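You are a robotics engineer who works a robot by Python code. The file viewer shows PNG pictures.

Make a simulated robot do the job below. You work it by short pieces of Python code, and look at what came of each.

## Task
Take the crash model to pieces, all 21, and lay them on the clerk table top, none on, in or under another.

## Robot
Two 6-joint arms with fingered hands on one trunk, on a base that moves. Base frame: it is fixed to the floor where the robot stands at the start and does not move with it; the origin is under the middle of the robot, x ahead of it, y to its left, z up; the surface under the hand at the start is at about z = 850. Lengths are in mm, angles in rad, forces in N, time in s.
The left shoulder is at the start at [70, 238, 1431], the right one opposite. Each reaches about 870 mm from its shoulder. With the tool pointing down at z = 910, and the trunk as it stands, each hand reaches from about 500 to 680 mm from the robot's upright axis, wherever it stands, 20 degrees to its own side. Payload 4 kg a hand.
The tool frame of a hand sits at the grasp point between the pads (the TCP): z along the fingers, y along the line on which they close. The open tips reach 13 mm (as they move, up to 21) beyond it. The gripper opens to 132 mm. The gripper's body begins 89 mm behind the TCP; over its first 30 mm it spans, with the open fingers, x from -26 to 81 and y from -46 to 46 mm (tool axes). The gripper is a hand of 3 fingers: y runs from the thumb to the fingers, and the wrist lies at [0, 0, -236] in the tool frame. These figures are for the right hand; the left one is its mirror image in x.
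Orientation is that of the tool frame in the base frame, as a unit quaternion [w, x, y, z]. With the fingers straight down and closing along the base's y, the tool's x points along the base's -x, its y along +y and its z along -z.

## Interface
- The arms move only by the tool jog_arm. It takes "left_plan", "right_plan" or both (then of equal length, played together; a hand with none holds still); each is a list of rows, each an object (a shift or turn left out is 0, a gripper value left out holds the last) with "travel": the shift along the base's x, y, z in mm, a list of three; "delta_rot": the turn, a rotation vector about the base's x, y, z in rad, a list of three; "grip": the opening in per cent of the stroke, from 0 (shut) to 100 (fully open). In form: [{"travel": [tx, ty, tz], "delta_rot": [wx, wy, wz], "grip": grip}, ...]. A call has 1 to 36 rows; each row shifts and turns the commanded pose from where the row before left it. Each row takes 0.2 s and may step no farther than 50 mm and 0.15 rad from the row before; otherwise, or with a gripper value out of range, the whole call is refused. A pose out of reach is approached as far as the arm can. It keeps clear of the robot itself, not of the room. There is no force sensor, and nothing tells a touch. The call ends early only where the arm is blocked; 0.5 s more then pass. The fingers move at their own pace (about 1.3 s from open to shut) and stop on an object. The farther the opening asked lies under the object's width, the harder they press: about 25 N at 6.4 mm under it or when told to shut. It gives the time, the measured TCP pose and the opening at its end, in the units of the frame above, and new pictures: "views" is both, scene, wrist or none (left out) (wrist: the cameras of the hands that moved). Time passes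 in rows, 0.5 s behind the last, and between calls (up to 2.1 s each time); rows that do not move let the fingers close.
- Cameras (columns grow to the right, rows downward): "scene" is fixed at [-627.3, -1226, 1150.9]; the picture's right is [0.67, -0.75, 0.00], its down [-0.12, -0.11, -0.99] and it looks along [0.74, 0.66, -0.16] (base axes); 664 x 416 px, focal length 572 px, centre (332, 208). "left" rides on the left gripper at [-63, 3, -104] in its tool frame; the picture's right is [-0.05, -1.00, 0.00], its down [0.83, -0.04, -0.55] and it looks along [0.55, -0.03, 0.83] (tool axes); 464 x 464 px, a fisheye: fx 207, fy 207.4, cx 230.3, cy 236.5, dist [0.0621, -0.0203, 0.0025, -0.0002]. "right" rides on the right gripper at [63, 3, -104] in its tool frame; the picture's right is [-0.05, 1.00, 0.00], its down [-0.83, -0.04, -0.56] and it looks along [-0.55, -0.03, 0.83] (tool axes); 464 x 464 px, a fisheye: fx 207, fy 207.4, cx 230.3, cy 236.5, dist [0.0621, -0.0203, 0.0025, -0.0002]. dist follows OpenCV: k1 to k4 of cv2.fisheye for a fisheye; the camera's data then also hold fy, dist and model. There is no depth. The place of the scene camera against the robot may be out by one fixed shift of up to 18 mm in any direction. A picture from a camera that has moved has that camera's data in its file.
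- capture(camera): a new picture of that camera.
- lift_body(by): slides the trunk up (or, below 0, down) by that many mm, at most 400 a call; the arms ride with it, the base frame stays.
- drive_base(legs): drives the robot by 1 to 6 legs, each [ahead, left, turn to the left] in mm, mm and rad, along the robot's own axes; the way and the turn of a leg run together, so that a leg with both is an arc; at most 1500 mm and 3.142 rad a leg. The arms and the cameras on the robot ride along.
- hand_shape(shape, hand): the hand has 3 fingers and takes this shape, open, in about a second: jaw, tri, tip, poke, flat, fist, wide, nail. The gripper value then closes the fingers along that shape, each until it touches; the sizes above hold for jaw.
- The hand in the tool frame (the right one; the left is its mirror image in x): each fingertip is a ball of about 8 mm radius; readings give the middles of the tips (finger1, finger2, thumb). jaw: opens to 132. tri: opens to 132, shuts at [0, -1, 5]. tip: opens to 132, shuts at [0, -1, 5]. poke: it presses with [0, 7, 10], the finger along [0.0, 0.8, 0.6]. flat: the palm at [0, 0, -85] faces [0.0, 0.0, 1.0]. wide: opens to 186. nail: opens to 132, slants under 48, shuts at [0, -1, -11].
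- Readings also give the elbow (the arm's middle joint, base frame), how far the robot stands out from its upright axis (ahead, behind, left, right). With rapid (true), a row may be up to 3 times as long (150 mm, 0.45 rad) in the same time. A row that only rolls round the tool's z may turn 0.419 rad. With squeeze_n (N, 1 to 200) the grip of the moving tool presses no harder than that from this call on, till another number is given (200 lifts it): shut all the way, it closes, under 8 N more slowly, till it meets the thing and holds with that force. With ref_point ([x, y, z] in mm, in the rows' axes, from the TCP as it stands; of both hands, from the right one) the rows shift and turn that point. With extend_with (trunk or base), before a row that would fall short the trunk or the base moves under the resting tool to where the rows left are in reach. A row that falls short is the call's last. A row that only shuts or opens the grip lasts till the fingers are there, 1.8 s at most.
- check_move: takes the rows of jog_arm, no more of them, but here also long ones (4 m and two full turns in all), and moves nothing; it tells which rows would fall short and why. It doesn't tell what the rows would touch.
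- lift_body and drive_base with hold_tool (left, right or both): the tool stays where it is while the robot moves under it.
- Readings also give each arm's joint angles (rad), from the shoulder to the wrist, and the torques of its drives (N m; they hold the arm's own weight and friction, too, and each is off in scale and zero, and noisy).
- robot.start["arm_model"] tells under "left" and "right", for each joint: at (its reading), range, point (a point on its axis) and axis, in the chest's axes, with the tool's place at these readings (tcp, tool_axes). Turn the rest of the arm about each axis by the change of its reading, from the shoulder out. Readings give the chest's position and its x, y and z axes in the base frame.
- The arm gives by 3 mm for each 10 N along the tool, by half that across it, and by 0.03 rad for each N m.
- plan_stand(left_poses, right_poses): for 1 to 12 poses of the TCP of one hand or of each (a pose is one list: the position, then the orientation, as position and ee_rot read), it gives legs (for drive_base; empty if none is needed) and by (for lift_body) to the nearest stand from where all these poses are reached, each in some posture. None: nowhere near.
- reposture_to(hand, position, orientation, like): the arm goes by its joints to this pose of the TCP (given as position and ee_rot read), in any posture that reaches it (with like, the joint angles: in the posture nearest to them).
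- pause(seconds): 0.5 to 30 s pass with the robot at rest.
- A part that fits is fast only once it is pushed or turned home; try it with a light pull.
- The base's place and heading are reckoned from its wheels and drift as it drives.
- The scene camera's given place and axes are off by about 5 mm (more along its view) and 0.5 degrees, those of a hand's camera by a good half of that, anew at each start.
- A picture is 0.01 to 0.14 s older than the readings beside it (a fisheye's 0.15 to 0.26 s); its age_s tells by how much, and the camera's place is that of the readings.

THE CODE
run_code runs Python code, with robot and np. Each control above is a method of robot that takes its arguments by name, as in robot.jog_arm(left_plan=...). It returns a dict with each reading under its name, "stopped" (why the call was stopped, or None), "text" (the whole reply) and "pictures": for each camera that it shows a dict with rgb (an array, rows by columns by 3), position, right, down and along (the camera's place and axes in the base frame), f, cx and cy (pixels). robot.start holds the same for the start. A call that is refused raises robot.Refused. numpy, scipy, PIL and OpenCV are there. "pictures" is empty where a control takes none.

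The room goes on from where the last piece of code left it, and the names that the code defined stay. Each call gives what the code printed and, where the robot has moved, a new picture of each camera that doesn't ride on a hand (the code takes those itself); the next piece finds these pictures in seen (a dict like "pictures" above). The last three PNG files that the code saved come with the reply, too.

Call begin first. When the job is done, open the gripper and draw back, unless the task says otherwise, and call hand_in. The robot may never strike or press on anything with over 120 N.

Request:
begin()

```text
The code runs in /workdir/runs/start0.
time: 0.0
left_position: [490.3, 211.9, 985.2]
left_ee_rot: [-0.001, 0.0, 1.0, 0.0]
left_opening: 131.9
left_shape: jaw
left_fingertips: [[-11.7, 73.6, 5.5], [12.2, 74.4, 5.3], [0.3, -75.1, 4.1]]
left_joint angles: [0.271, -0.082, 0.0, 1.691, -0.086, -1.96, 1.56]
left_joint torques: [8.37, -0.56, -1.65, 7.36, -0.34, 0.04, 0.15]
left_elbow: [184.4, 209.6, 1131.7]
right_position: [432.0, -234.0, 985.8]
right_ee_rot: [0.0, 0.001, 1.0, 0.0]
right_opening: 132.1
right_shape: jaw
right_fingertips: [[12.4, 73.1, 4.9], [-12.1, 74.8, 4.7], [0.6, -75.6, 3.7]]
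right_joint angles: [0.098, -0.012, 0.0, 1.916, -0.014, -2.011, -1.576]
right_joint torques: [8.58, -0.94, -0.38, 6.34, 0.02, 0.06, -0.1]
right_elbow: [133.1, -231.5, 1115.1]
trunk travel left (down, up): [-877.0, 63.0]
robot x, y, heading: [2.0, -0.4, 0.002]
stands out: [577.0, 235.0, 297.0, 320.0]
chest position: [3.5, -0.6, 1431.9]
chest axes: [[1.0, 0.0, -0.0022], [0.0, 1.0, 0.0001], [0.0022, -0.0001, 1.0]]
at 0 s; pictures: scene
```

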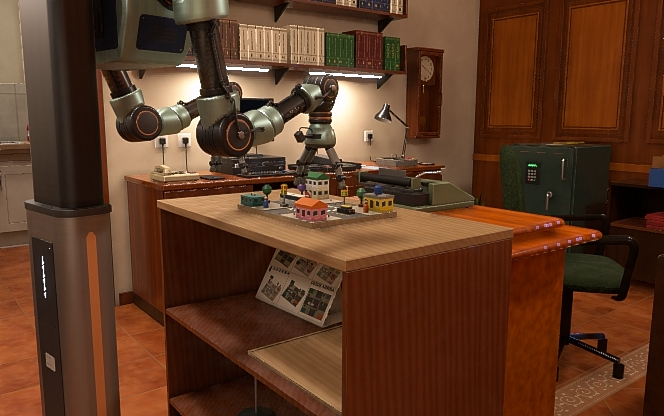

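```python
from PIL import Image
import json
def save(p,name,scale=2):
    im=Image.fromarray(p['rgb'])
    im=im.resize((int(im.width*scale),int(im.height*scale)),Image.LANCZOS)
    im.save(name)
print(robot.start.keys())
print(robot.start['arm_model'])
for c in ['left','right','scene']:
    r=robot.capture(camera=c)
    p=r['pictures'][c]
    print({k:v for k,v in p.items() if k!='rgb'})
    if c=='scene':
        Image.fromarray(p['rgb'][130:270,200:440]).resize((1440,840),Image.LANCZOS).save('s.png')
    else: save(p,c+'.png')
```

```text
dict_keys(['stopped', 'text', 'time', 'left_position', 'left_ee_rot', 'left_opening', 'left_shape', 'left_fingertips', 'left_joint angles', 'left_joint torques', 'left_elbow', 'right_position', 'right_ee_rot', 'right_opening', 'right_shape', 'right_fingertips', 'right_joint angles', 'right_joint torques', 'right_elbow', 'trunk travel left (down, up)', 'robot x, y, heading', 'stands out', 'chest position', 'chest axes', 'pictures', 'arm_model'])
{'left': {'at': [0.27053, -0.08221, 0.0, 1.6914, -0.0857, -1.96018, 1.56015], 'range': [[-1.15192, 2.96706], [-0.40143, 2.56563], [0.0, 0.0], [0.03491, 2.51327], [-2.86234, 2.86234], [-2.00713, 2.00713], [-3.00197, 3.00197]], 'point': [[66.9, 168.0, 0.6], [66.9, 237.8, 0.6], [92.7, 229.9, -91.7], [181.7, 211.4, -299.0], [286.4, 210.0, -287.9], [484.6, 212.1, -205.8], [484.8, 212.1, -260.8]], 'axis': [[0.0, -1.0, 0.0001], [0.963, 0.0, 0.2693], [0.0, 0.0, 0.0], [-0.0221, -0.9966, 0.0792], [-0.9238, -0.0099, -0.3828], [0.0107, -0.9999, 0.0001], [-0.0034, 0.0001, 1.0]], 'slides': [False, False, False, False, False, False, False], 'tcp': [485.4, 212.1, -442.2], 'tool_axes': [[-1.0, 0.0, -0.0034], [0.0, 1.0, -0.0001], [0.0034, -0.0001, -1.0]]}, 'right': {'at': [0.09809, -0.01204, 0.0, 1.91567, -0.01326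, -2.01132, -1.57533], 'range': [[-1.15192, 2.96706], [-0.40143, 2.56563], [0.0, 0.0], [0.03491, 2.51327], [-2.86234, 2.86234], [-2.00713, 2.00713], [-3.00197, 3.00197]], 'point': [[66.9, -167.8, 0.6], [66.9, -237.6, 0.6], [76.5, -236.4, -95.1], [128.7, -233.7, -315.3], [232.7, -233.8, -298.8], [426.3, -234.6, -206.4], [426.6, -234.6, -261.4]], 'axis': [[0.0, -1.0, 0.0001], [-0.995, 0.0, -0.1002], [0.0, 0.0, 0.0], [0.0012, -0.9999, -0.012], [0.9025, -0.0041, 0.4307], [-0.0045, -1.0, 0.0], [0.0048, 0.0, -1.0]], 'slides': [False, False, False, False, False, False, False], 'tcp': [427.5, -234.7, -442.8], 'tool_axes': [[-1.0, -0.0001, -0.0048], [-0.0001, 1.0, 0.0], [0.0048, 0.0, -1.0]]}}
{'position': array([ 551.6,  216.6, 1090.6]), 'right': array([ 5.070e-02, -9.988e-01,  8.000e-04]), 'down': array([-0.8303, -0.0417,  0.5558]), 'along': array([-0.555 , -0.0289, -0.8313]), 'f': 207.0, 'cx': 230.3, 'cy': 236.5, 'fy': 207.4, 'dist': array([ 0.0621, -0.0203,  0.0025, -0.0002]), 'model': 'fisheye', 'age_s': 0.212}
{'position': array([ 371. , -232.1, 1090.1]), 'right': array([0.0521, 0.9987, 0.0011]), 'down': array([ 0.8309, -0.0439,  0.5547]), 'along': array([ 0.554, -0.028, -0.832]), 'f': 207.0, 'cx': 230.3, 'cy': 236.5, 'fy': 207.4, 'dist': array([ 0.0621, -0.0203,  0.0025, -0.0002]), 'model': 'fisheye', 'age_s': 0.191}
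{'position': array([ -627.3, -1226. ,  1150.9]), 'right': array([ 0.6661, -0.7458,  0.    ]), 'down': array([-0.1185, -0.1059, -0.9873]), 'along': array([ 0.7364,  0.6577, -0.1589]), 'f': 571.5, 'cx': 332.0, 'cy': 208.0, 'age_s': 0.037}
at 0 s; pictures: left.png, right.png, s.png
```

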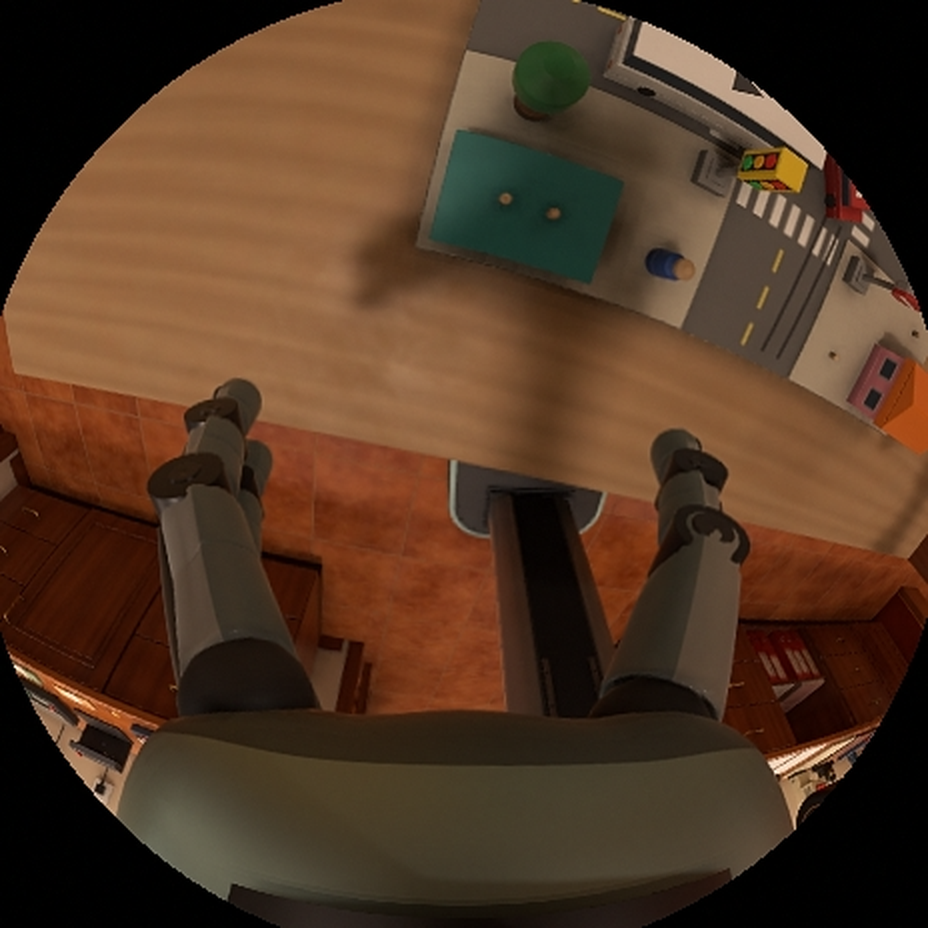

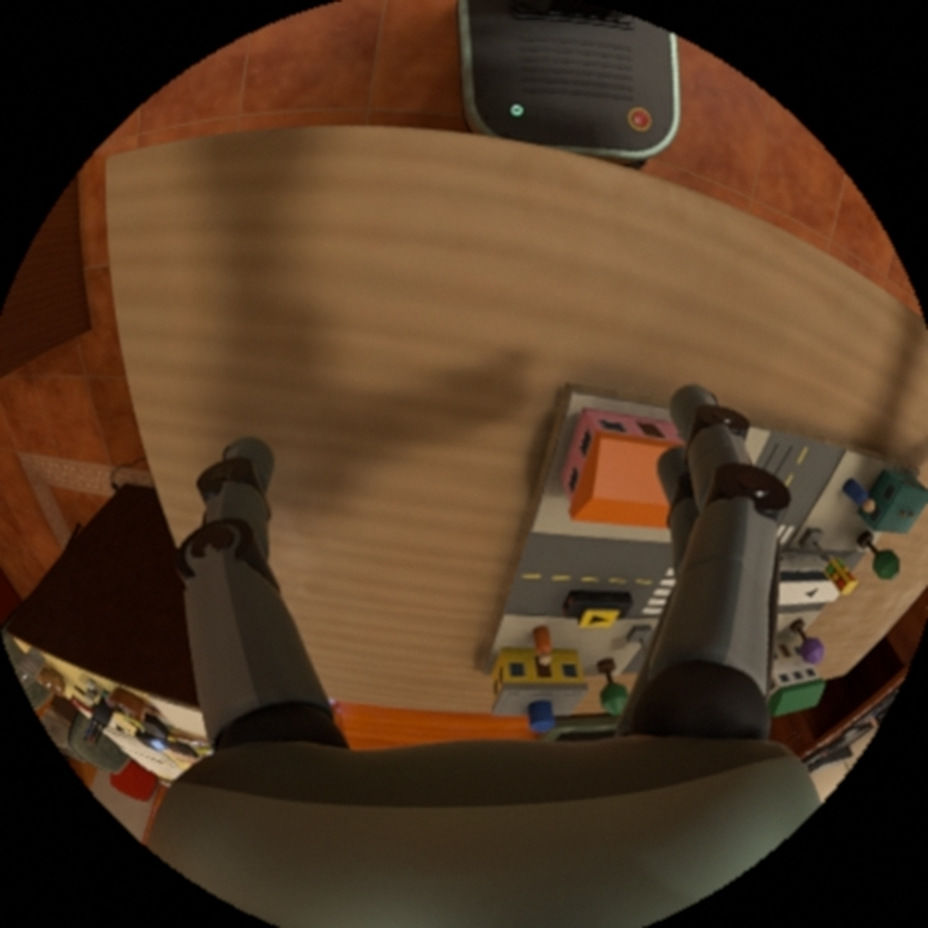

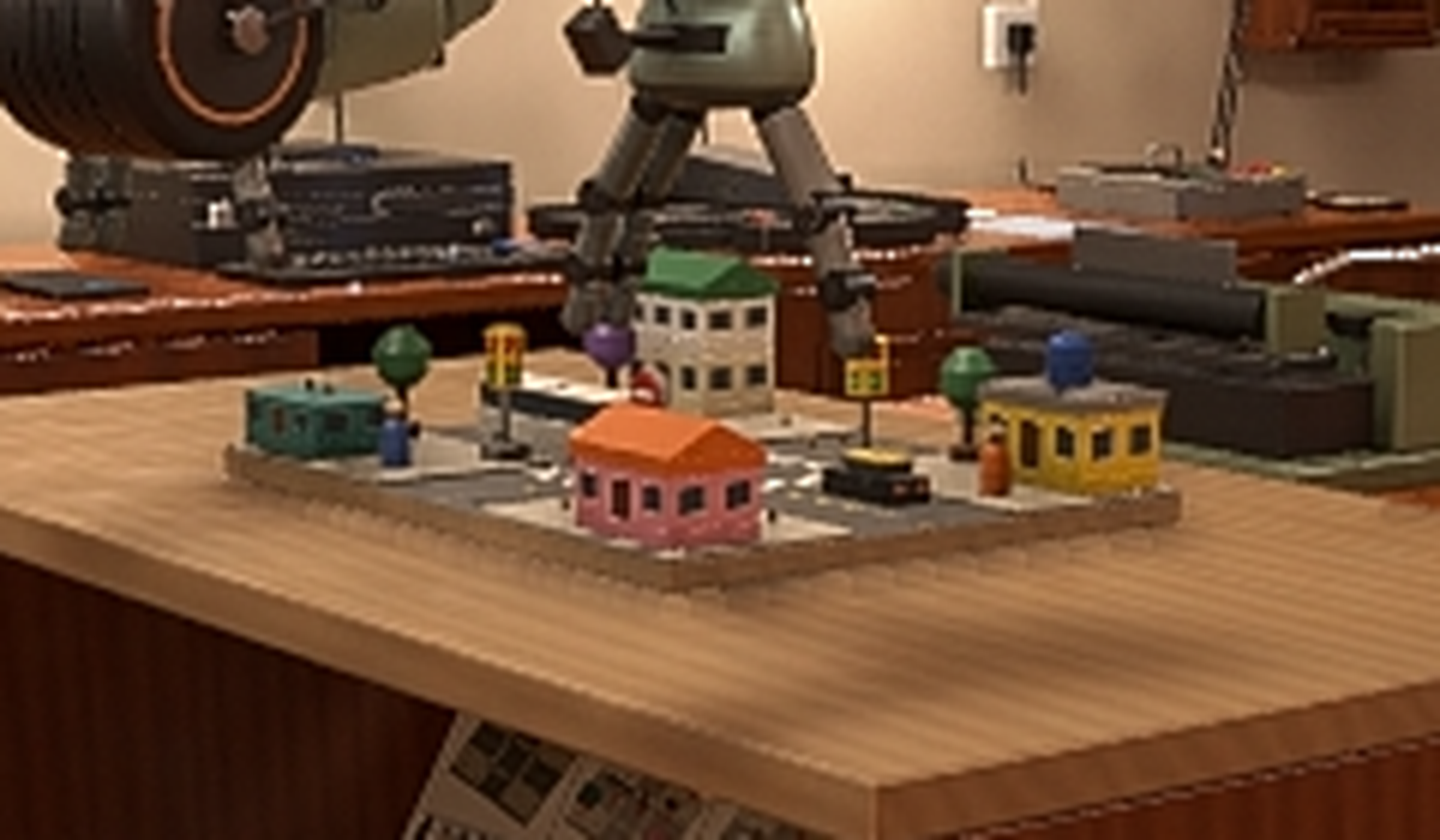

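```python
import cv2
from scipy.spatial.transform import Rotation as R
p=robot.capture(camera='scene')['pictures']['scene']
Image.fromarray(p['rgb'][235:340,245:360]).resize((1150,1050),Image.LANCZOS).save('s.png')
save(p,'s2.png',2)
print(robot.start['text'])
```

```text
time: 0.0
left_position: [490.3, 211.9, 985.2]
left_ee_rot: [-0.001, 0.0, 1.0, 0.0]
left_opening: 131.9
left_shape: jaw
left_fingertips: [[-11.7, 73.6, 5.5], [12.2, 74.4, 5.3], [0.3, -75.1, 4.1]]
left_joint angles: [0.271, -0.082, 0.0, 1.691, -0.086, -1.96, 1.56]
left_joint torques: [8.37, -0.56, -1.65, 7.36, -0.34, 0.04, 0.15]
left_elbow: [184.4, 209.6, 1131.7]
right_position: [432.0, -234.0, 985.8]
right_ee_rot: [0.0, 0.001, 1.0, 0.0]
right_opening: 132.1
right_shape: jaw
right_fingertips: [[12.4, 73.1, 4.9], [-12.1, 74.8, 4.7], [0.6, -75.6, 3.7]]
right_joint angles: [0.098, -0.012, 0.0, 1.916, -0.014, -2.011, -1.576]
right_joint torques: [8.58, -0.94, -0.38, 6.34, 0.02, 0.06, -0.1]
right_elbow: [133.1, -231.5, 1115.1]
trunk travel left (down, up): [-877.0, 63.0]
robot x, y, heading: [2.0, -0.4, 0.002]
stands out: [577.0, 235.0, 297.0, 320.0]
chest position: [3.5, -0.6, 1431.9]
chest axes: [[1.0, 0.0, -0.0022], [0.0, 1.0, 0.0001], [0.0022, -0.0001, 1.0]]
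at 0 s; pictures: s.png, s2.png
```

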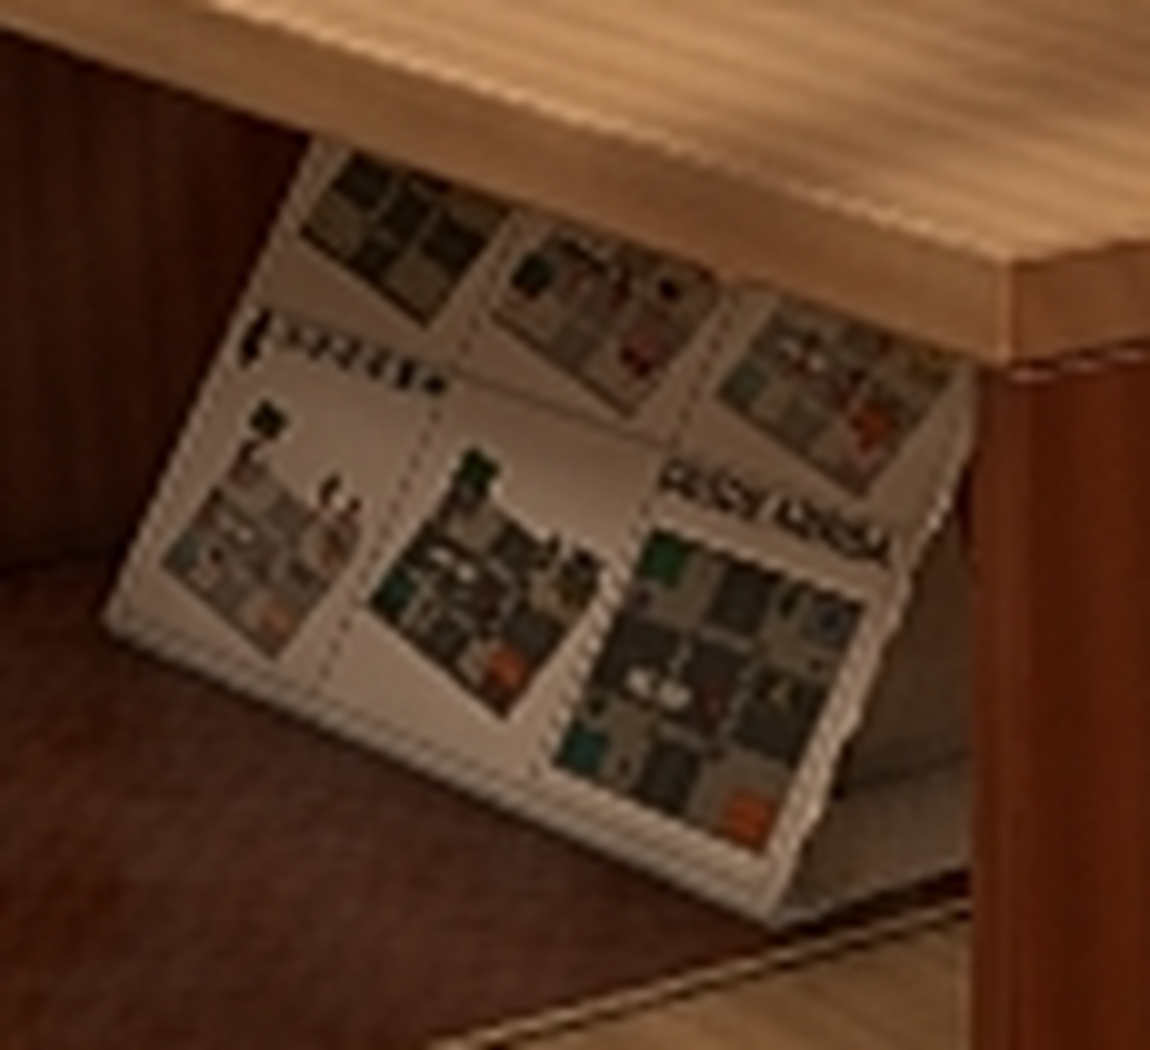

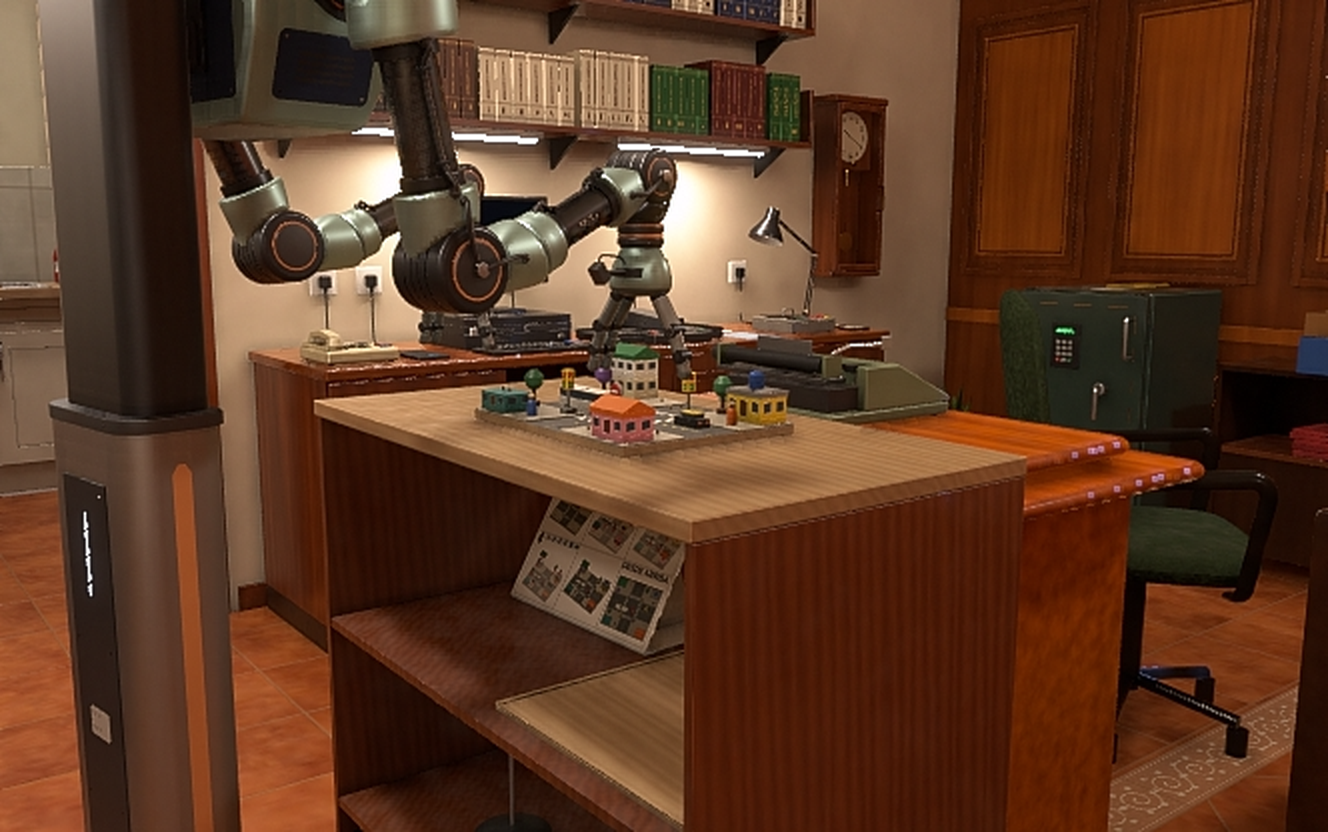

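```python
lib = r'''
import numpy as np, cv2, pickle
from PIL import Image, ImageDraw
from scipy.spatial.transform import Rotation as R
def proj(p,X):
    X=np.asarray(X,float); d=X-p['position']
    x=d@p['right']; y=d@p['down']; z=d@p['along']
    if p.get('model')=='fisheye':
        r=np.hypot(x,y); th=np.arctan2(r,z); k=p['dist']
        td=th*(1+k[0]*th**2+k[1]*th**4+k[2]*th**6+k[3]*th**8)
        s=td/np.maximum(r,1e-9)
        return np.stack([p['cx']+p['f']*x*s,p['cy']+p['fy']*y*s],-1)
    return np.stack([p['cx']+p['f']*x/z,p['cy']+p['f']*y/z],-1)
def ray(p,uv):
    uv=np.asarray(uv,float)
    x=(uv[...,0]-p['cx'])/p['f']; y=(uv[...,1]-p['cy'])/p.get('fy',p['f'])
    if p.get('model')=='fisheye':
        td=np.hypot(x,y); th=td.copy(); k=p['dist']
        for _ in range(20):
            f=th*(1+k[0]*th**2+k[1]*th**4+k[2]*th**6+k[3]*th**8)-td
            df=1+3*k[0]*th**2+5*k[1]*th**4+7*k[2]*th**6+9*k[3]*th**8
            th=th-f/df
        s=np.sin(th)/np.maximum(td,1e-9)
        v=(x*s)[...,None]*p['right']+(y*s)[...,None]*p['down']+np.cos(th)[...,None]*p['along']
    else:
        v=x[...,None]*p['right']+y[...,None]*p['down']+p['along']
    return v/np.linalg.norm(v,axis=-1,keepdims=True)
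def onz(p,uv,z):
    v=ray(p,uv); t=(z-p['position'][2])/v[...,2]
    return p['position']+v*t[...,None]
def tri(obs):
    A=np.zeros((3,3)); b=np.zeros(3)
    for p,uv in obs:
        v=ray(p,uv); M=np.eye(3)-np.outer(v,v); A+=M; b+=M@p['position']
    X=np.linalg.solve(A,b)
    return X,[np.round(proj(p,X)-np.array(uv),1) for p,uv in obs]
def topimg(p,z,xr,yr,s):
    xs=np.arange(xr[1],xr[0],-1/s); ys=np.arange(yr[1],yr[0],-1/s)
    Y,X=np.meshgrid(ys,xs)
    uv=proj(p,np.stack([X,Y,np.full_like(X,z)],-1)).astype(np.float32)
    return cv2.remap(p['rgb'],uv[...,0],uv[...,1],cv2.INTER_CUBIC)
def gam(im,g=0.75):
    return (255*(im/255.)**g).astype(np.uint8)
def top(p,z,xr,yr,s,name=None,grid=50,g=0.75,marks=()):
    im=Image.fromarray(gam(topimg(p,z,xr,yr,s),g)); d=ImageDraw.Draw(im,'RGBA')
    if grid:
        for x in np.arange(np.ceil(xr[0]/grid)*grid,xr[1],grid):
            v=(xr[1]-x)*s; d.line([(0,v),(im.width,v)],fill=(0,255,255,70)); d.text((2,v),str(int(x)),fill=(255,255,0,255))
        for y in np.arange(np.ceil(yr[0]/grid)*grid,yr[1],grid):
            u=(yr[1]-y)*s; d.line([(u,0),(u,im.height)],fill=(0,255,255,70)); d.text((u+2,2),str(int(y)),fill=(255,255,0,255))
    for m in marks:
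        u=(yr[1]-m[1])*s; v=(xr[1]-m[0])*s
        d.line([(u-5,v),(u+5,v)],fill=(255,0,255,255)); d.line([(u,v-5),(u,v+5)],fill=(255,0,255,255))
    if name: im.save(name)
    return im
def vcam(p,target,fov_mm=None,size=900,fov=None,up=(0,0,1)):
    a=np.asarray(target,float)-p['position']; D=np.linalg.norm(a); a/=D
    r=np.cross(a,up)
    if np.linalg.norm(r)<0.15: r=np.cross(a,(1,0,0))
    r/=np.linalg.norm(r); dn=np.cross(a,r)
    f=size*D/fov_mm if fov_mm else size/2/np.tan(fov/2)
    q=dict(position=p['position'],right=r,down=dn,along=a,f=f,cx=size/2,cy=size/2)
    U,V=np.meshgrid(np.arange(size),np.arange(size))
    uv=proj(p,p['position']+100*ray(q,np.stack([U,V],-1))).astype(np.float32)
    q['rgb']=cv2.remap(p['rgb'],uv[...,0],uv[...,1],cv2.INTER_CUBIC)
    return q
def save(p,name,scale=2,g=0.8):
    im=Image.fromarray(gam(p['rgb'],g))
    im=im.resize((int(im.width*scale),int(im.height*scale)),Image.LANCZOS)
    im.save(name)
def q2R(q): return R.from_quat([q[1],q[2],q[3],q[0]])
def R2q(r):
    q=r.as_quat(); return [q[3],q[0],q[1],q[2]]
'''
open('lib.py','w').write(lib); exec(lib)
def cap(c): return robot.capture(camera=c)['pictures'][c]
pl=cap('left');pr=cap('right');ps=cap('scene')
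top(pl,850,(150,900),(-600,600),1,'a.png',grid=100)
top(pr,850,(150,900),(-600,600),1,'b.png',grid=100)
for uv in [(157,200),(346,262),(513,228)]: print(onz(ps,uv,850))
```

```text
[480.42370046 614.82026963 850.        ]
[ 257.45014388 -474.99874328  850.        ]
[ 839.80419551 -576.15432285  850.        ]
at 0 s; pictures: a.png, b.png
```

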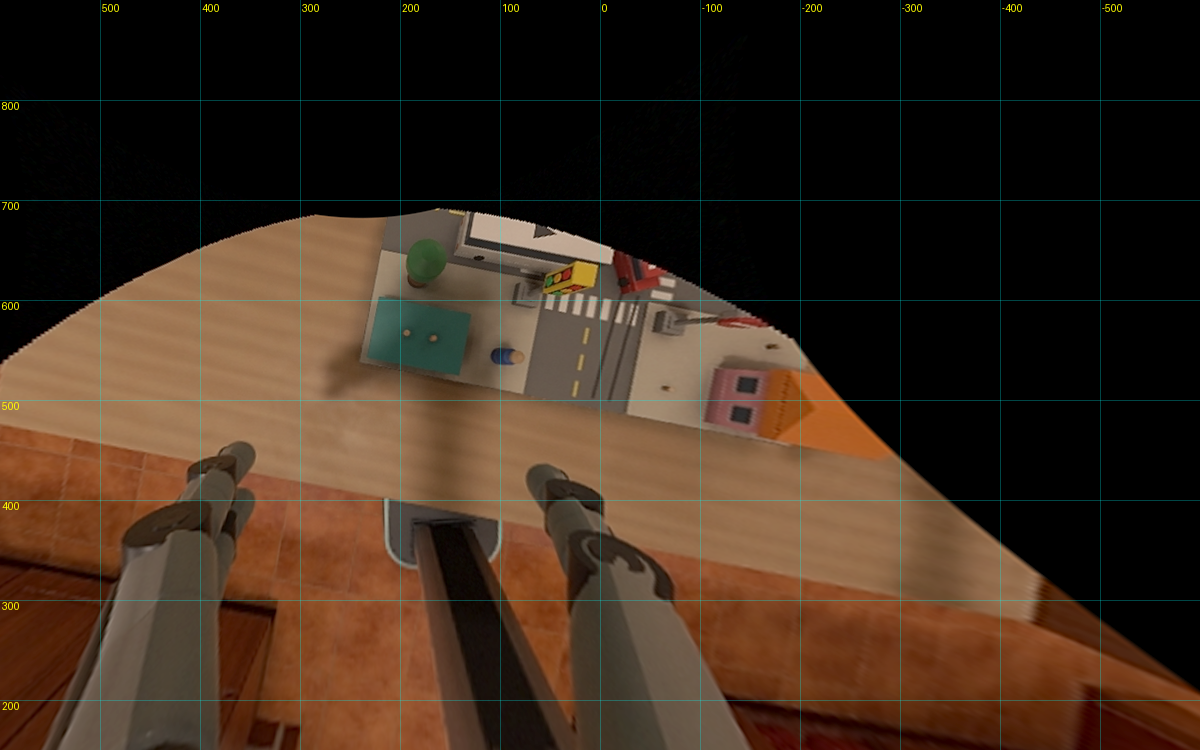

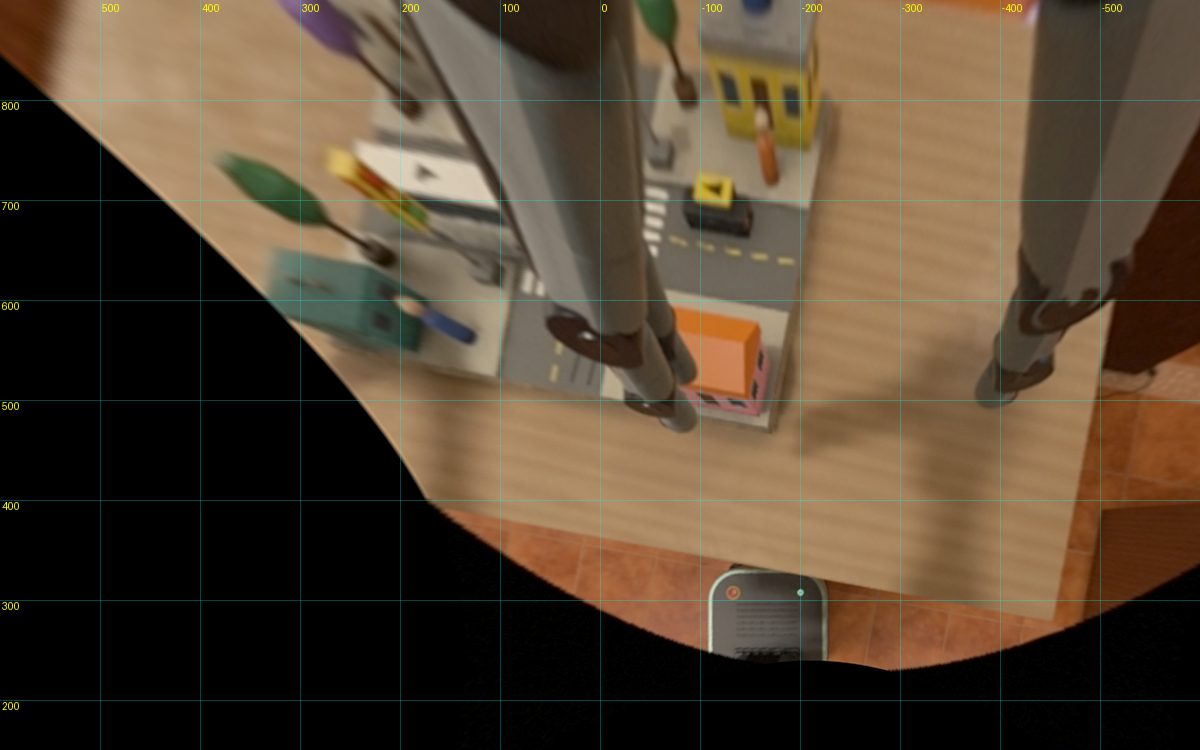

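```python
lib2=r'''
S={'r':robot.start} if 'S' not in globals() else S
def upd(r):
    if 'left_position' in r or 'right_position' in r:
        S['r']={**S['r'],**{k:v for k,v in r.items() if k!='pictures'}}
    if r.get('stopped'): print('STOPPED:',r['stopped'])
    return r
def pose(h): return np.array(S['r'][h+'_position'],float), q2R(S['r'][h+'_ee_rot'])
R0=q2R([0,0,1,0])
def ori(yaw=0,tilt=0,tdir=0):
    # yaw about base z (deg); tilt: fingers lean toward heading tdir (deg)
    t=np.radians(tdir); ax=np.array([np.sin(t),-np.cos(t),0])
    return R.from_rotvec(ax*np.radians(tilt))*R.from_euler('z',yaw,degrees=True)*R0
def rows(p0,r0,p1,r1,step=40,rstep=0.12,grip=None):
    d=np.array(p1,float)-p0; w=(r1*r0.inv()).as_rotvec()
    n=int(max(1,np.ceil(np.linalg.norm(d)/step),np.ceil(np.linalg.norm(w)/rstep)))
    out=[]
    for i in range(n):
        row={'travel':(d/n).tolist(),'delta_rot':(w/n).tolist()}
        if grip is not None: row['grip']=float(grip)
        out.append(row)
    return out
def jog(h,rs,**k):
    r=None
    for i in range(0,len(rs),36):
        r=upd(robot.jog_arm(**{h+'_plan':rs[i:i+36]},**k))
        if r.get('stopped'): break
    return r
def move(h,p1=None,r1=None,step=40,rstep=0.12,grip=None,v=True,**k):
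    p0,r0=pose(h)
    if p1 is None: p1=p0
    if r1 is None: r1=r0
    r=jog(h,rows(p0,r0,p1,r1,step,rstep,grip),**k)
    p,rr=pose(h)
    if v: print(h,'at',p,'err',np.round(p-p1,1),'rot err',np.round((rr*r1.inv()).as_rotvec(),3),'open',S['r'][h+'_opening'],'t',S['r']['time'])
    return r
def rel(h,d,step=40,**k):
    r=jog(h,rows(np.zeros(3),R0,d,R0,step,grip=k.pop('grip',None)),**k)
    print(h,'at',pose(h)[0],'open',S['r'][h+'_opening'])
    return r
def chk(h,p1,r1):
    p0,r0=pose(h)
    r=robot.check_move(**{h+'_plan':[{'travel':(np.array(p1)-p0).tolist(),'delta_rot':(r1*r0.inv()).as_rotvec().tolist()}]})
    return r['text']
AM=robot.start['arm_model']
def fk(h,q):
    m=AM[h]; p=np.array(m['tcp']); M=np.array(m['tool_axes']).T
    pts=[np.array(x) for x in m['point']]
    for i in range(6,-1,-1):
        if i==2: continue
        ax=np.array(m['axis'][i]); ax=ax/np.linalg.norm(ax)
        Rm=R.from_rotvec(ax*(q[i]-m['at'][i])).as_matrix(); c=np.array(m['point'][i])
        p=Rm@(p-c)+c; M=Rm@M
        for j in range(i+1,7): pts[j]=Rm@(pts[j]-c)+c
    return p,M,pts
from scipy.optimize import least_squares
def ik(h,p,r,q0=None,chest=None,head=None):
    if q0 is None: q0=S['r'][h+'_joint angles']
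    C=np.array(S['r']['chest axes']).T if head is None else R.from_euler('z',head).as_matrix()
    c=np.array(S['r']['chest position'] if chest is None else chest)
    pl=C.T@(np.array(p)-c); Ml=C.T@r.as_matrix()
    idx=[0,1,3,4,5,6]; rg=np.array(AM[h]['range'])[idx]
    def full(x): q=np.zeros(7); q[idx]=x; return q
    def f(x):
        a,M,_=fk(h,full(x)); return np.r_[a-pl,200*R.from_matrix(M@Ml.T).as_rotvec()]
    x0=np.clip(np.array(q0)[idx],rg[:,0]+1e-3,rg[:,1]-1e-3)
    s=least_squares(f,x0,bounds=(rg[:,0],rg[:,1]))
    q=full(s.x); el=C@fk(h,q)[2][3]+c
    return np.round(q,2),round(float(np.linalg.norm(s.fun)),1),np.round(el)
'''
open('lib2.py','w').write(lib2); exec(lib2)
np.set_printoptions(suppress=True,precision=2,linewidth=150)
print(ik('left',[600,60,1080],ori(0,35,0)))
print(chk('left',[600,60,1080],ori(0,35,0)))
print(chk('left',[660,60,1080],ori(0,35,0)))
```

```text
(array([ 0.32, -0.4 ,  0.  ,  1.7 , -0.25, -1.47,  1.5 ]), 40.7, array([ 193.,  112., 1162.]))
left hand would fall short: row 1 (row 1: the arm would meet the robot's body; short by 177.0 mm and 0.524 rad; no clear posture reaches the last pose from here; it does with the base -141.0 mm ahead and -141.0 to the left; with extend_with the robot looks for a place from which the rows are in reach)
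left fingertips at the last pose, as now bent (base frame): [[611.0, 134.0, 1085.0], [591.0, 134.0, 1071.0], [601.0, -15.0, 1079.0]]
left hand would fall short: row 1 (row 1: the arm would meet the robot's body; short by 205.0 mm and 0.506 rad; the last pose is in reach with the trunk moved by -550.0 mm; with extend_with the robot looks for a place from which the rows are in reach)
left fingertips at the last pose, as now bent (base frame): [[671.0, 134.0, 1085.0], [651.0, 134.0, 1071.0], [661.0, -15.0, 1079.0]]
at 0 s; pictures: scene
```

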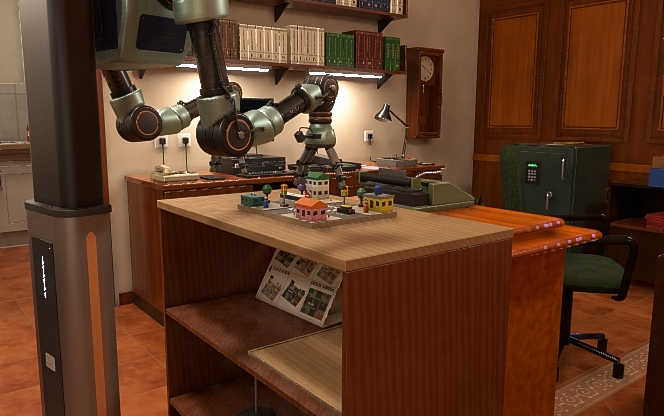

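```python
r=upd(robot.lift_body(by=60)); 
r=upd(robot.drive_base(legs=[[0,0,-0.187],[50,0,0]])); print(r['text'])
pl=cap('left');pr=cap('right')
save(pl,'left.png'); save(pr,'right.png')
```

```text
time: 3.6
left_position: [575.2, 106.9, 1044.2]
left_ee_rot: [-0.003, 0.094, 0.996, 0.0]
left_opening: 131.9
left_shape: jaw
left_fingertips: [[-11.7, 73.6, 5.5], [12.2, 74.4, 5.3], [0.3, -75.1, 4.1]]
left_joint angles: [0.272, -0.082, 0.0, 1.688, -0.086, -1.96, 1.56]
left_joint torques: [7.78, -1.04, -1.59, 7.35, -0.42, -0.09, 0.1]
left_elbow: [270.2, 165.8, 1191.8]
right_position: [434.2, -320.8, 1044.3]
right_ee_rot: [-0.003, 0.094, 0.996, 0.0]
right_opening: 132.1
right_shape: jaw
right_fingertips: [[12.4, 73.1, 4.9], [-12.1, 74.8, 4.7], [0.6, -75.6, 3.7]]
right_joint angles: [0.099, -0.012, 0.0, 1.915, -0.012, -2.012, -1.574]
right_joint torques: [7.8, -0.76, -0.47, 6.47, 0.02, -0.06, -0.12]
right_elbow: [135.8, -263.8, 1172.9]
trunk travel left (down, up): [-937.0, 3.0]
robot x, y, heading: [48.0, -11.7, -0.185]
stands out: [582.0, 262.0, 297.0, 321.0]
chest position: [56.5, -10.9, 1490.5]
chest axes: [[0.9824, -0.1867, -0.006], [0.1867, 0.9824, 0.0002], [0.0058, -0.0013, 1.0]]
at 4 s; pictures: scene, left.png, right.png
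```

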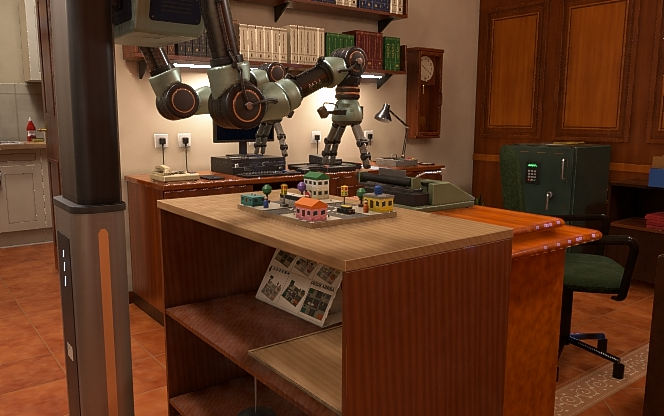

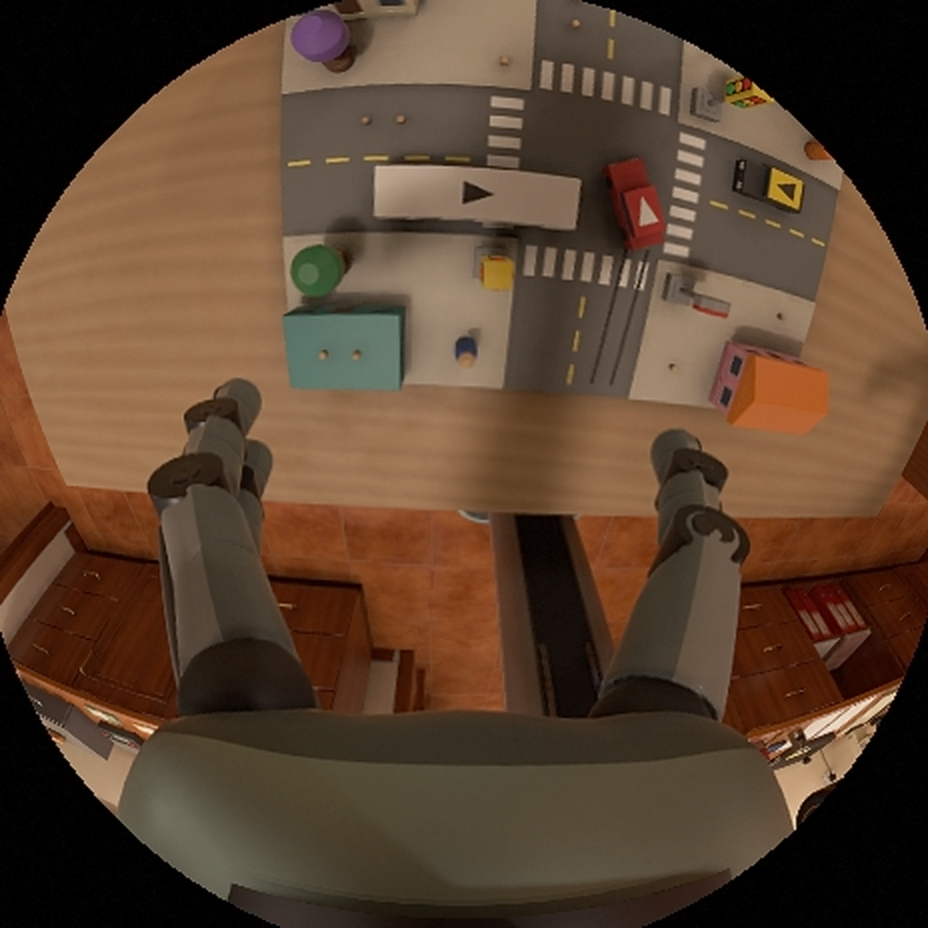

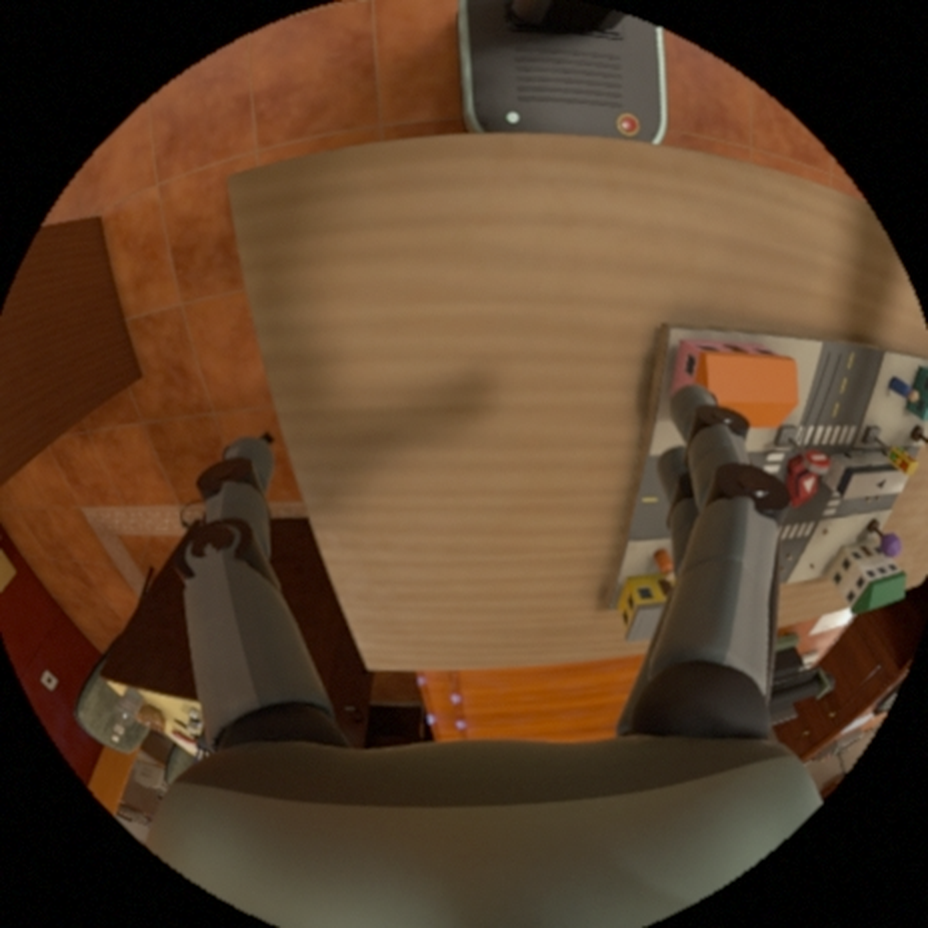

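```python
lib3=r'''
TF={'th':0.187,'t':np.zeros(3)} if 'TF' not in globals() else TF
def RT(): return R.from_euler('z',TF['th'])
def toT(p): return RT().apply(p)+TF['t']
def toB(p): return RT().inv().apply(np.array(p,float)-TF['t'])
def pose(h): return toT(np.array(S['r'][h+'_position'],float)), RT()*q2R(S['r'][h+'_ee_rot'])
def rowsB(rs):
    out=[]
    for r in rs:
        r=dict(r)
        for k in ('travel','delta_rot'):
            if k in r: r[k]=RT().inv().apply(r[k]).tolist()
        out.append(r)
    return out
def jog(h,rs,**k):
    r=None; rs=rowsB(rs)
    for i in range(0,len(rs),36):
        r=upd(robot.jog_arm(**{h+'_plan':rs[i:i+36]},**k))
        if r.get('stopped'): break
    return r
def chk(h,p1,r1):
    p0,r0=pose(h)
    r=robot.check_move(**{h+'_plan':rowsB([{'travel':(np.array(p1)-p0).tolist(),'delta_rot':(r1*r0.inv()).as_rotvec().tolist()}])})
    return r['text'].split('\n')[0]
def camT(p):
    p=dict(p); p['position']=toT(p['position'])
    for k in ('right','down','along'): p[k]=RT().apply(p[k])
    return p
PICS=[] if 'PICS' not in globals() else PICS
def cap(c):
    raw=robot.capture(camera=c)['pictures'][c]
    if c=='scene':
        p=dict(raw); r0=R.from_euler('z',0.187)
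        for k in ('position','right','down','along'): p[k]=r0.apply(p[k])
        return p
    p=camT(raw); p['hand']=c; p['tcp']=pose(c); p['id']=len(PICS); p['tips']=S['r'][c+'_fingertips']; PICS.append(p)
    return p
def ikT(h,p,r,dz=0,q0=None):
    c=np.array(S['r']['chest position'],float)+[0,0,dz]
    q,e,el=ik(h,toB(p),RT().inv()*r,q0=q0,chest=c)
    return q,e,np.round(toT(el))
'''
open('lib3.py','w').write(lib3); exec(lib3)
print(pose('left')[0],pose('right')[0])
for P,o in [([700,200,1090],ori(0,30,0)),([650,200,1060],ori(0,0,0)),([700,60,1090],ori(0,30,-30)),([720,330,1090],ori(0,30,0)),([760,200,1070],ori(0,30,0))]:
    print(P,ikT('left',P,o),chk('left',P,o))
```

```text
[ 545.3   211.97 1044.2 ] [ 486.27 -234.48 1044.3 ]
[700, 200, 1090] (array([ 0.41, -0.1 ,  0.  ,  1.54, -0.1 , -1.42,  1.58]), 0.0, array([ 277.,  204., 1209.])) every row is in reach
[650, 200, 1060] (array([ 0.63, -0.08,  0.  ,  1.18, -0.07, -1.81,  1.6 ]), 0.0, array([ 336.,  212., 1250.])) every row is in reach
[700, 60, 1090] (array([ 0.47, -0.3 ,  0.  ,  1.4 , -0.04, -1.4 ,  1.64]), 0.0, array([ 288.,  144., 1230.])) left hand would fall short: row 1 (row 1: the arm would meet the robot's body; short by 147.0 mm and 0.349 rad; the last pose is in reach with the trunk moved by -600.0 mm; with extend_with the robot looks for a place from which the rows are in reach)
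[720, 330, 1090] (array([ 0.48,  0.23,  0.  ,  1.41,  0.24, -1.36,  1.53]), 0.0, array([ 293.,  311., 1226.])) every row is in reach
[760, 200, 1070] (array([ 0.59, -0.08,  0.  ,  1.18, -0.08, -1.25,  1.6 ]), 0.0, array([ 327.,  212., 1242.])) every row is in reach
at 4 s; pictures: scene
```

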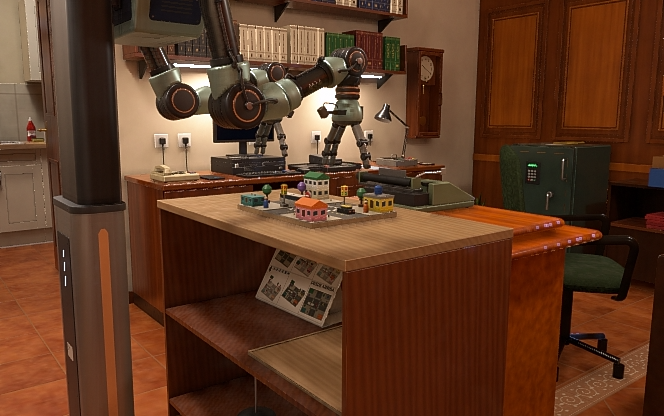

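```python
V={}
V['a']=cap('left')
move('left',[650,200,1060],ori(0,0,0)); robot.pause(seconds=0.5); V['b']=cap('left')
move('left',[720,200,1060],ori(0,30,0)); robot.pause(seconds=0.5); V['c']=cap('left')
move('left',[720,380,1060],ori(0,30,0)); robot.pause(seconds=0.5); V['d']=cap('left')
move('left',[560,200,1040],ori(0,35,0)); robot.pause(seconds=0.5); V['e']=cap('left')
for k in 'cde': save(V[k],k+'.png')
```

```text
left at [ 645.21  201.36 1063.8 ] err [-4.8  1.4  3.8] rot err [ 0. -0.  0.] open 131.9 t 4.6
left at [ 720.7   198.85 1060.  ] err [ 0.7 -1.1  0. ] rot err [-0. -0. -0.] open 131.9 t 7.2
left at [ 718.71  379.84 1059.4 ] err [-1.3 -0.2 -0.6] rot err [ 0.   -0.01 -0.  ] open 131.9 t 9.8
left at [ 559.39  202.02 1039.2 ] err [-0.6  2.  -0.8] rot err [0.   0.01 0.  ] open 131.9 t 12.7
at 13 s; pictures: scene, c.png, d.png, e.png
```

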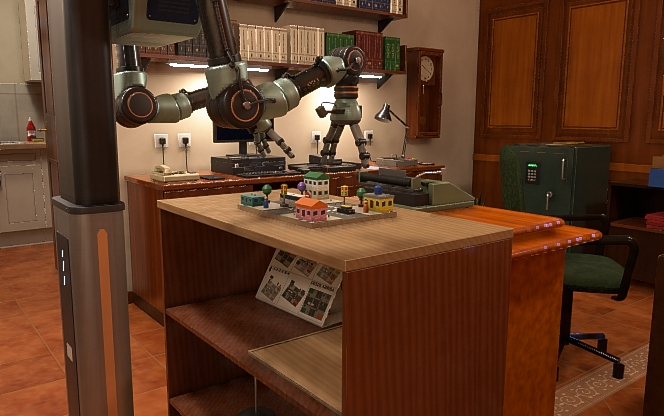

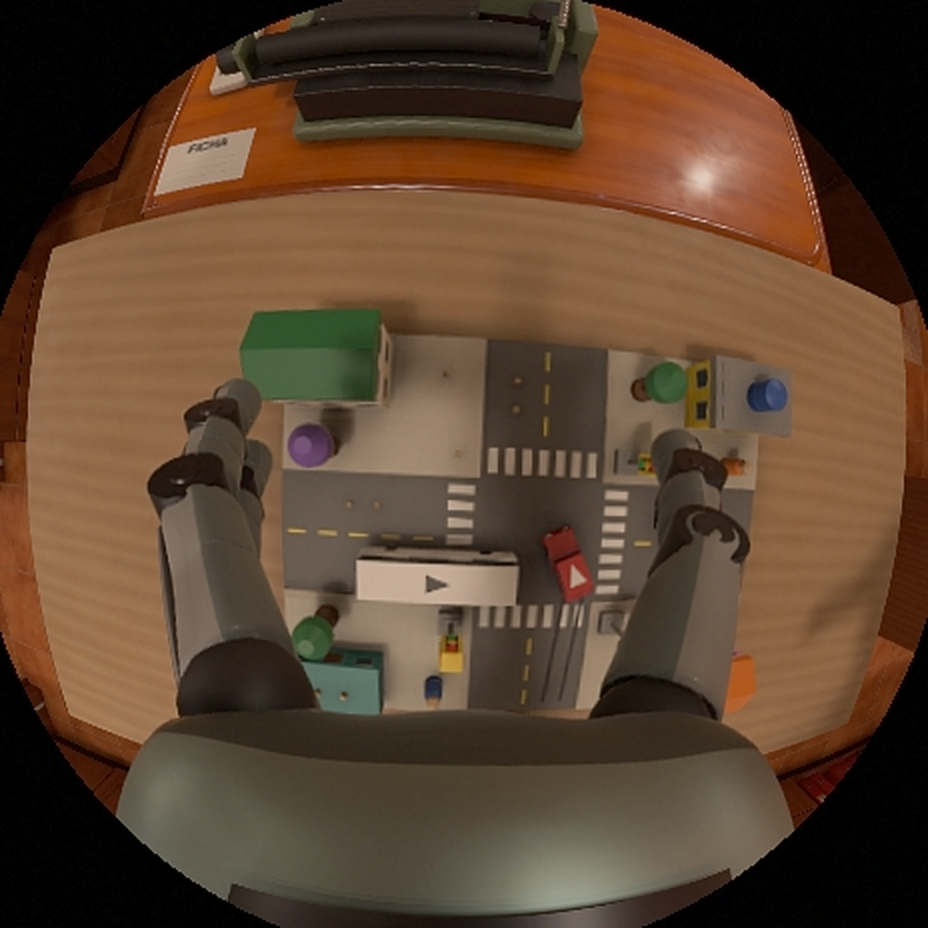

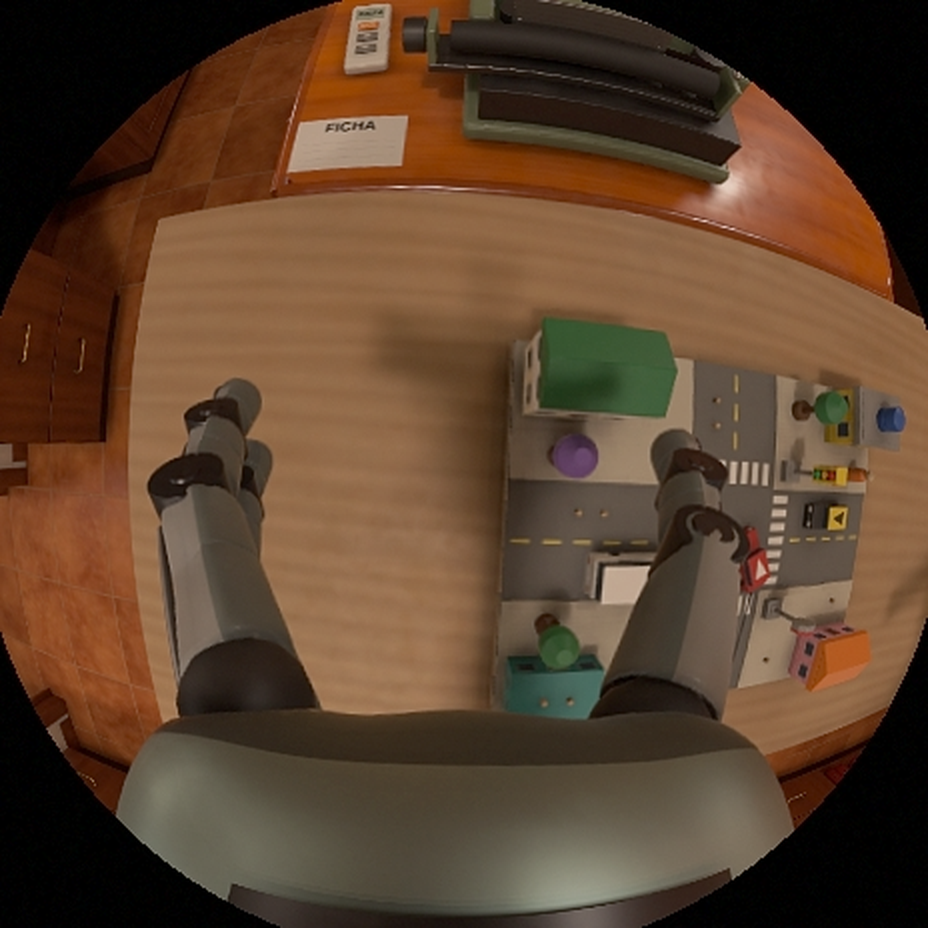

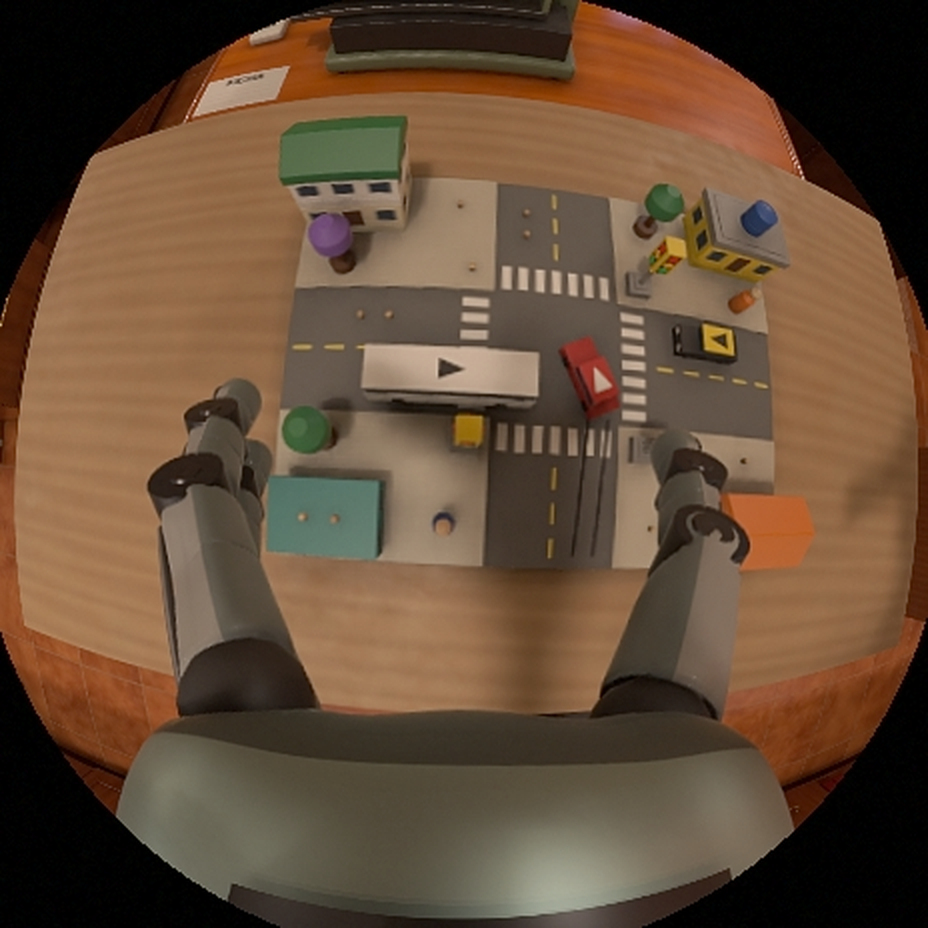

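```python
top(V['e'],865,(470,850),(-110,370),2.5,'e.png',grid=50)
top(V['c'],865,(470,850),(-110,370),2.5,'c.png',grid=50)
top(V['b'],865,(470,850),(-110,370),2.5,'b.png',grid=50)
for k in V: print(k,V[k]['position'])
```

```text
a [ 606.66  214.73 1148.  ]
b [ 708.    203.57 1167.  ]
c [ 721.09  202.69 1179.6 ]
d [ 718.28  383.22 1179.4 ]
e [ 551.51  205.51 1160.5 ]
at 13 s; pictures: e.png, c.png, b.png
```

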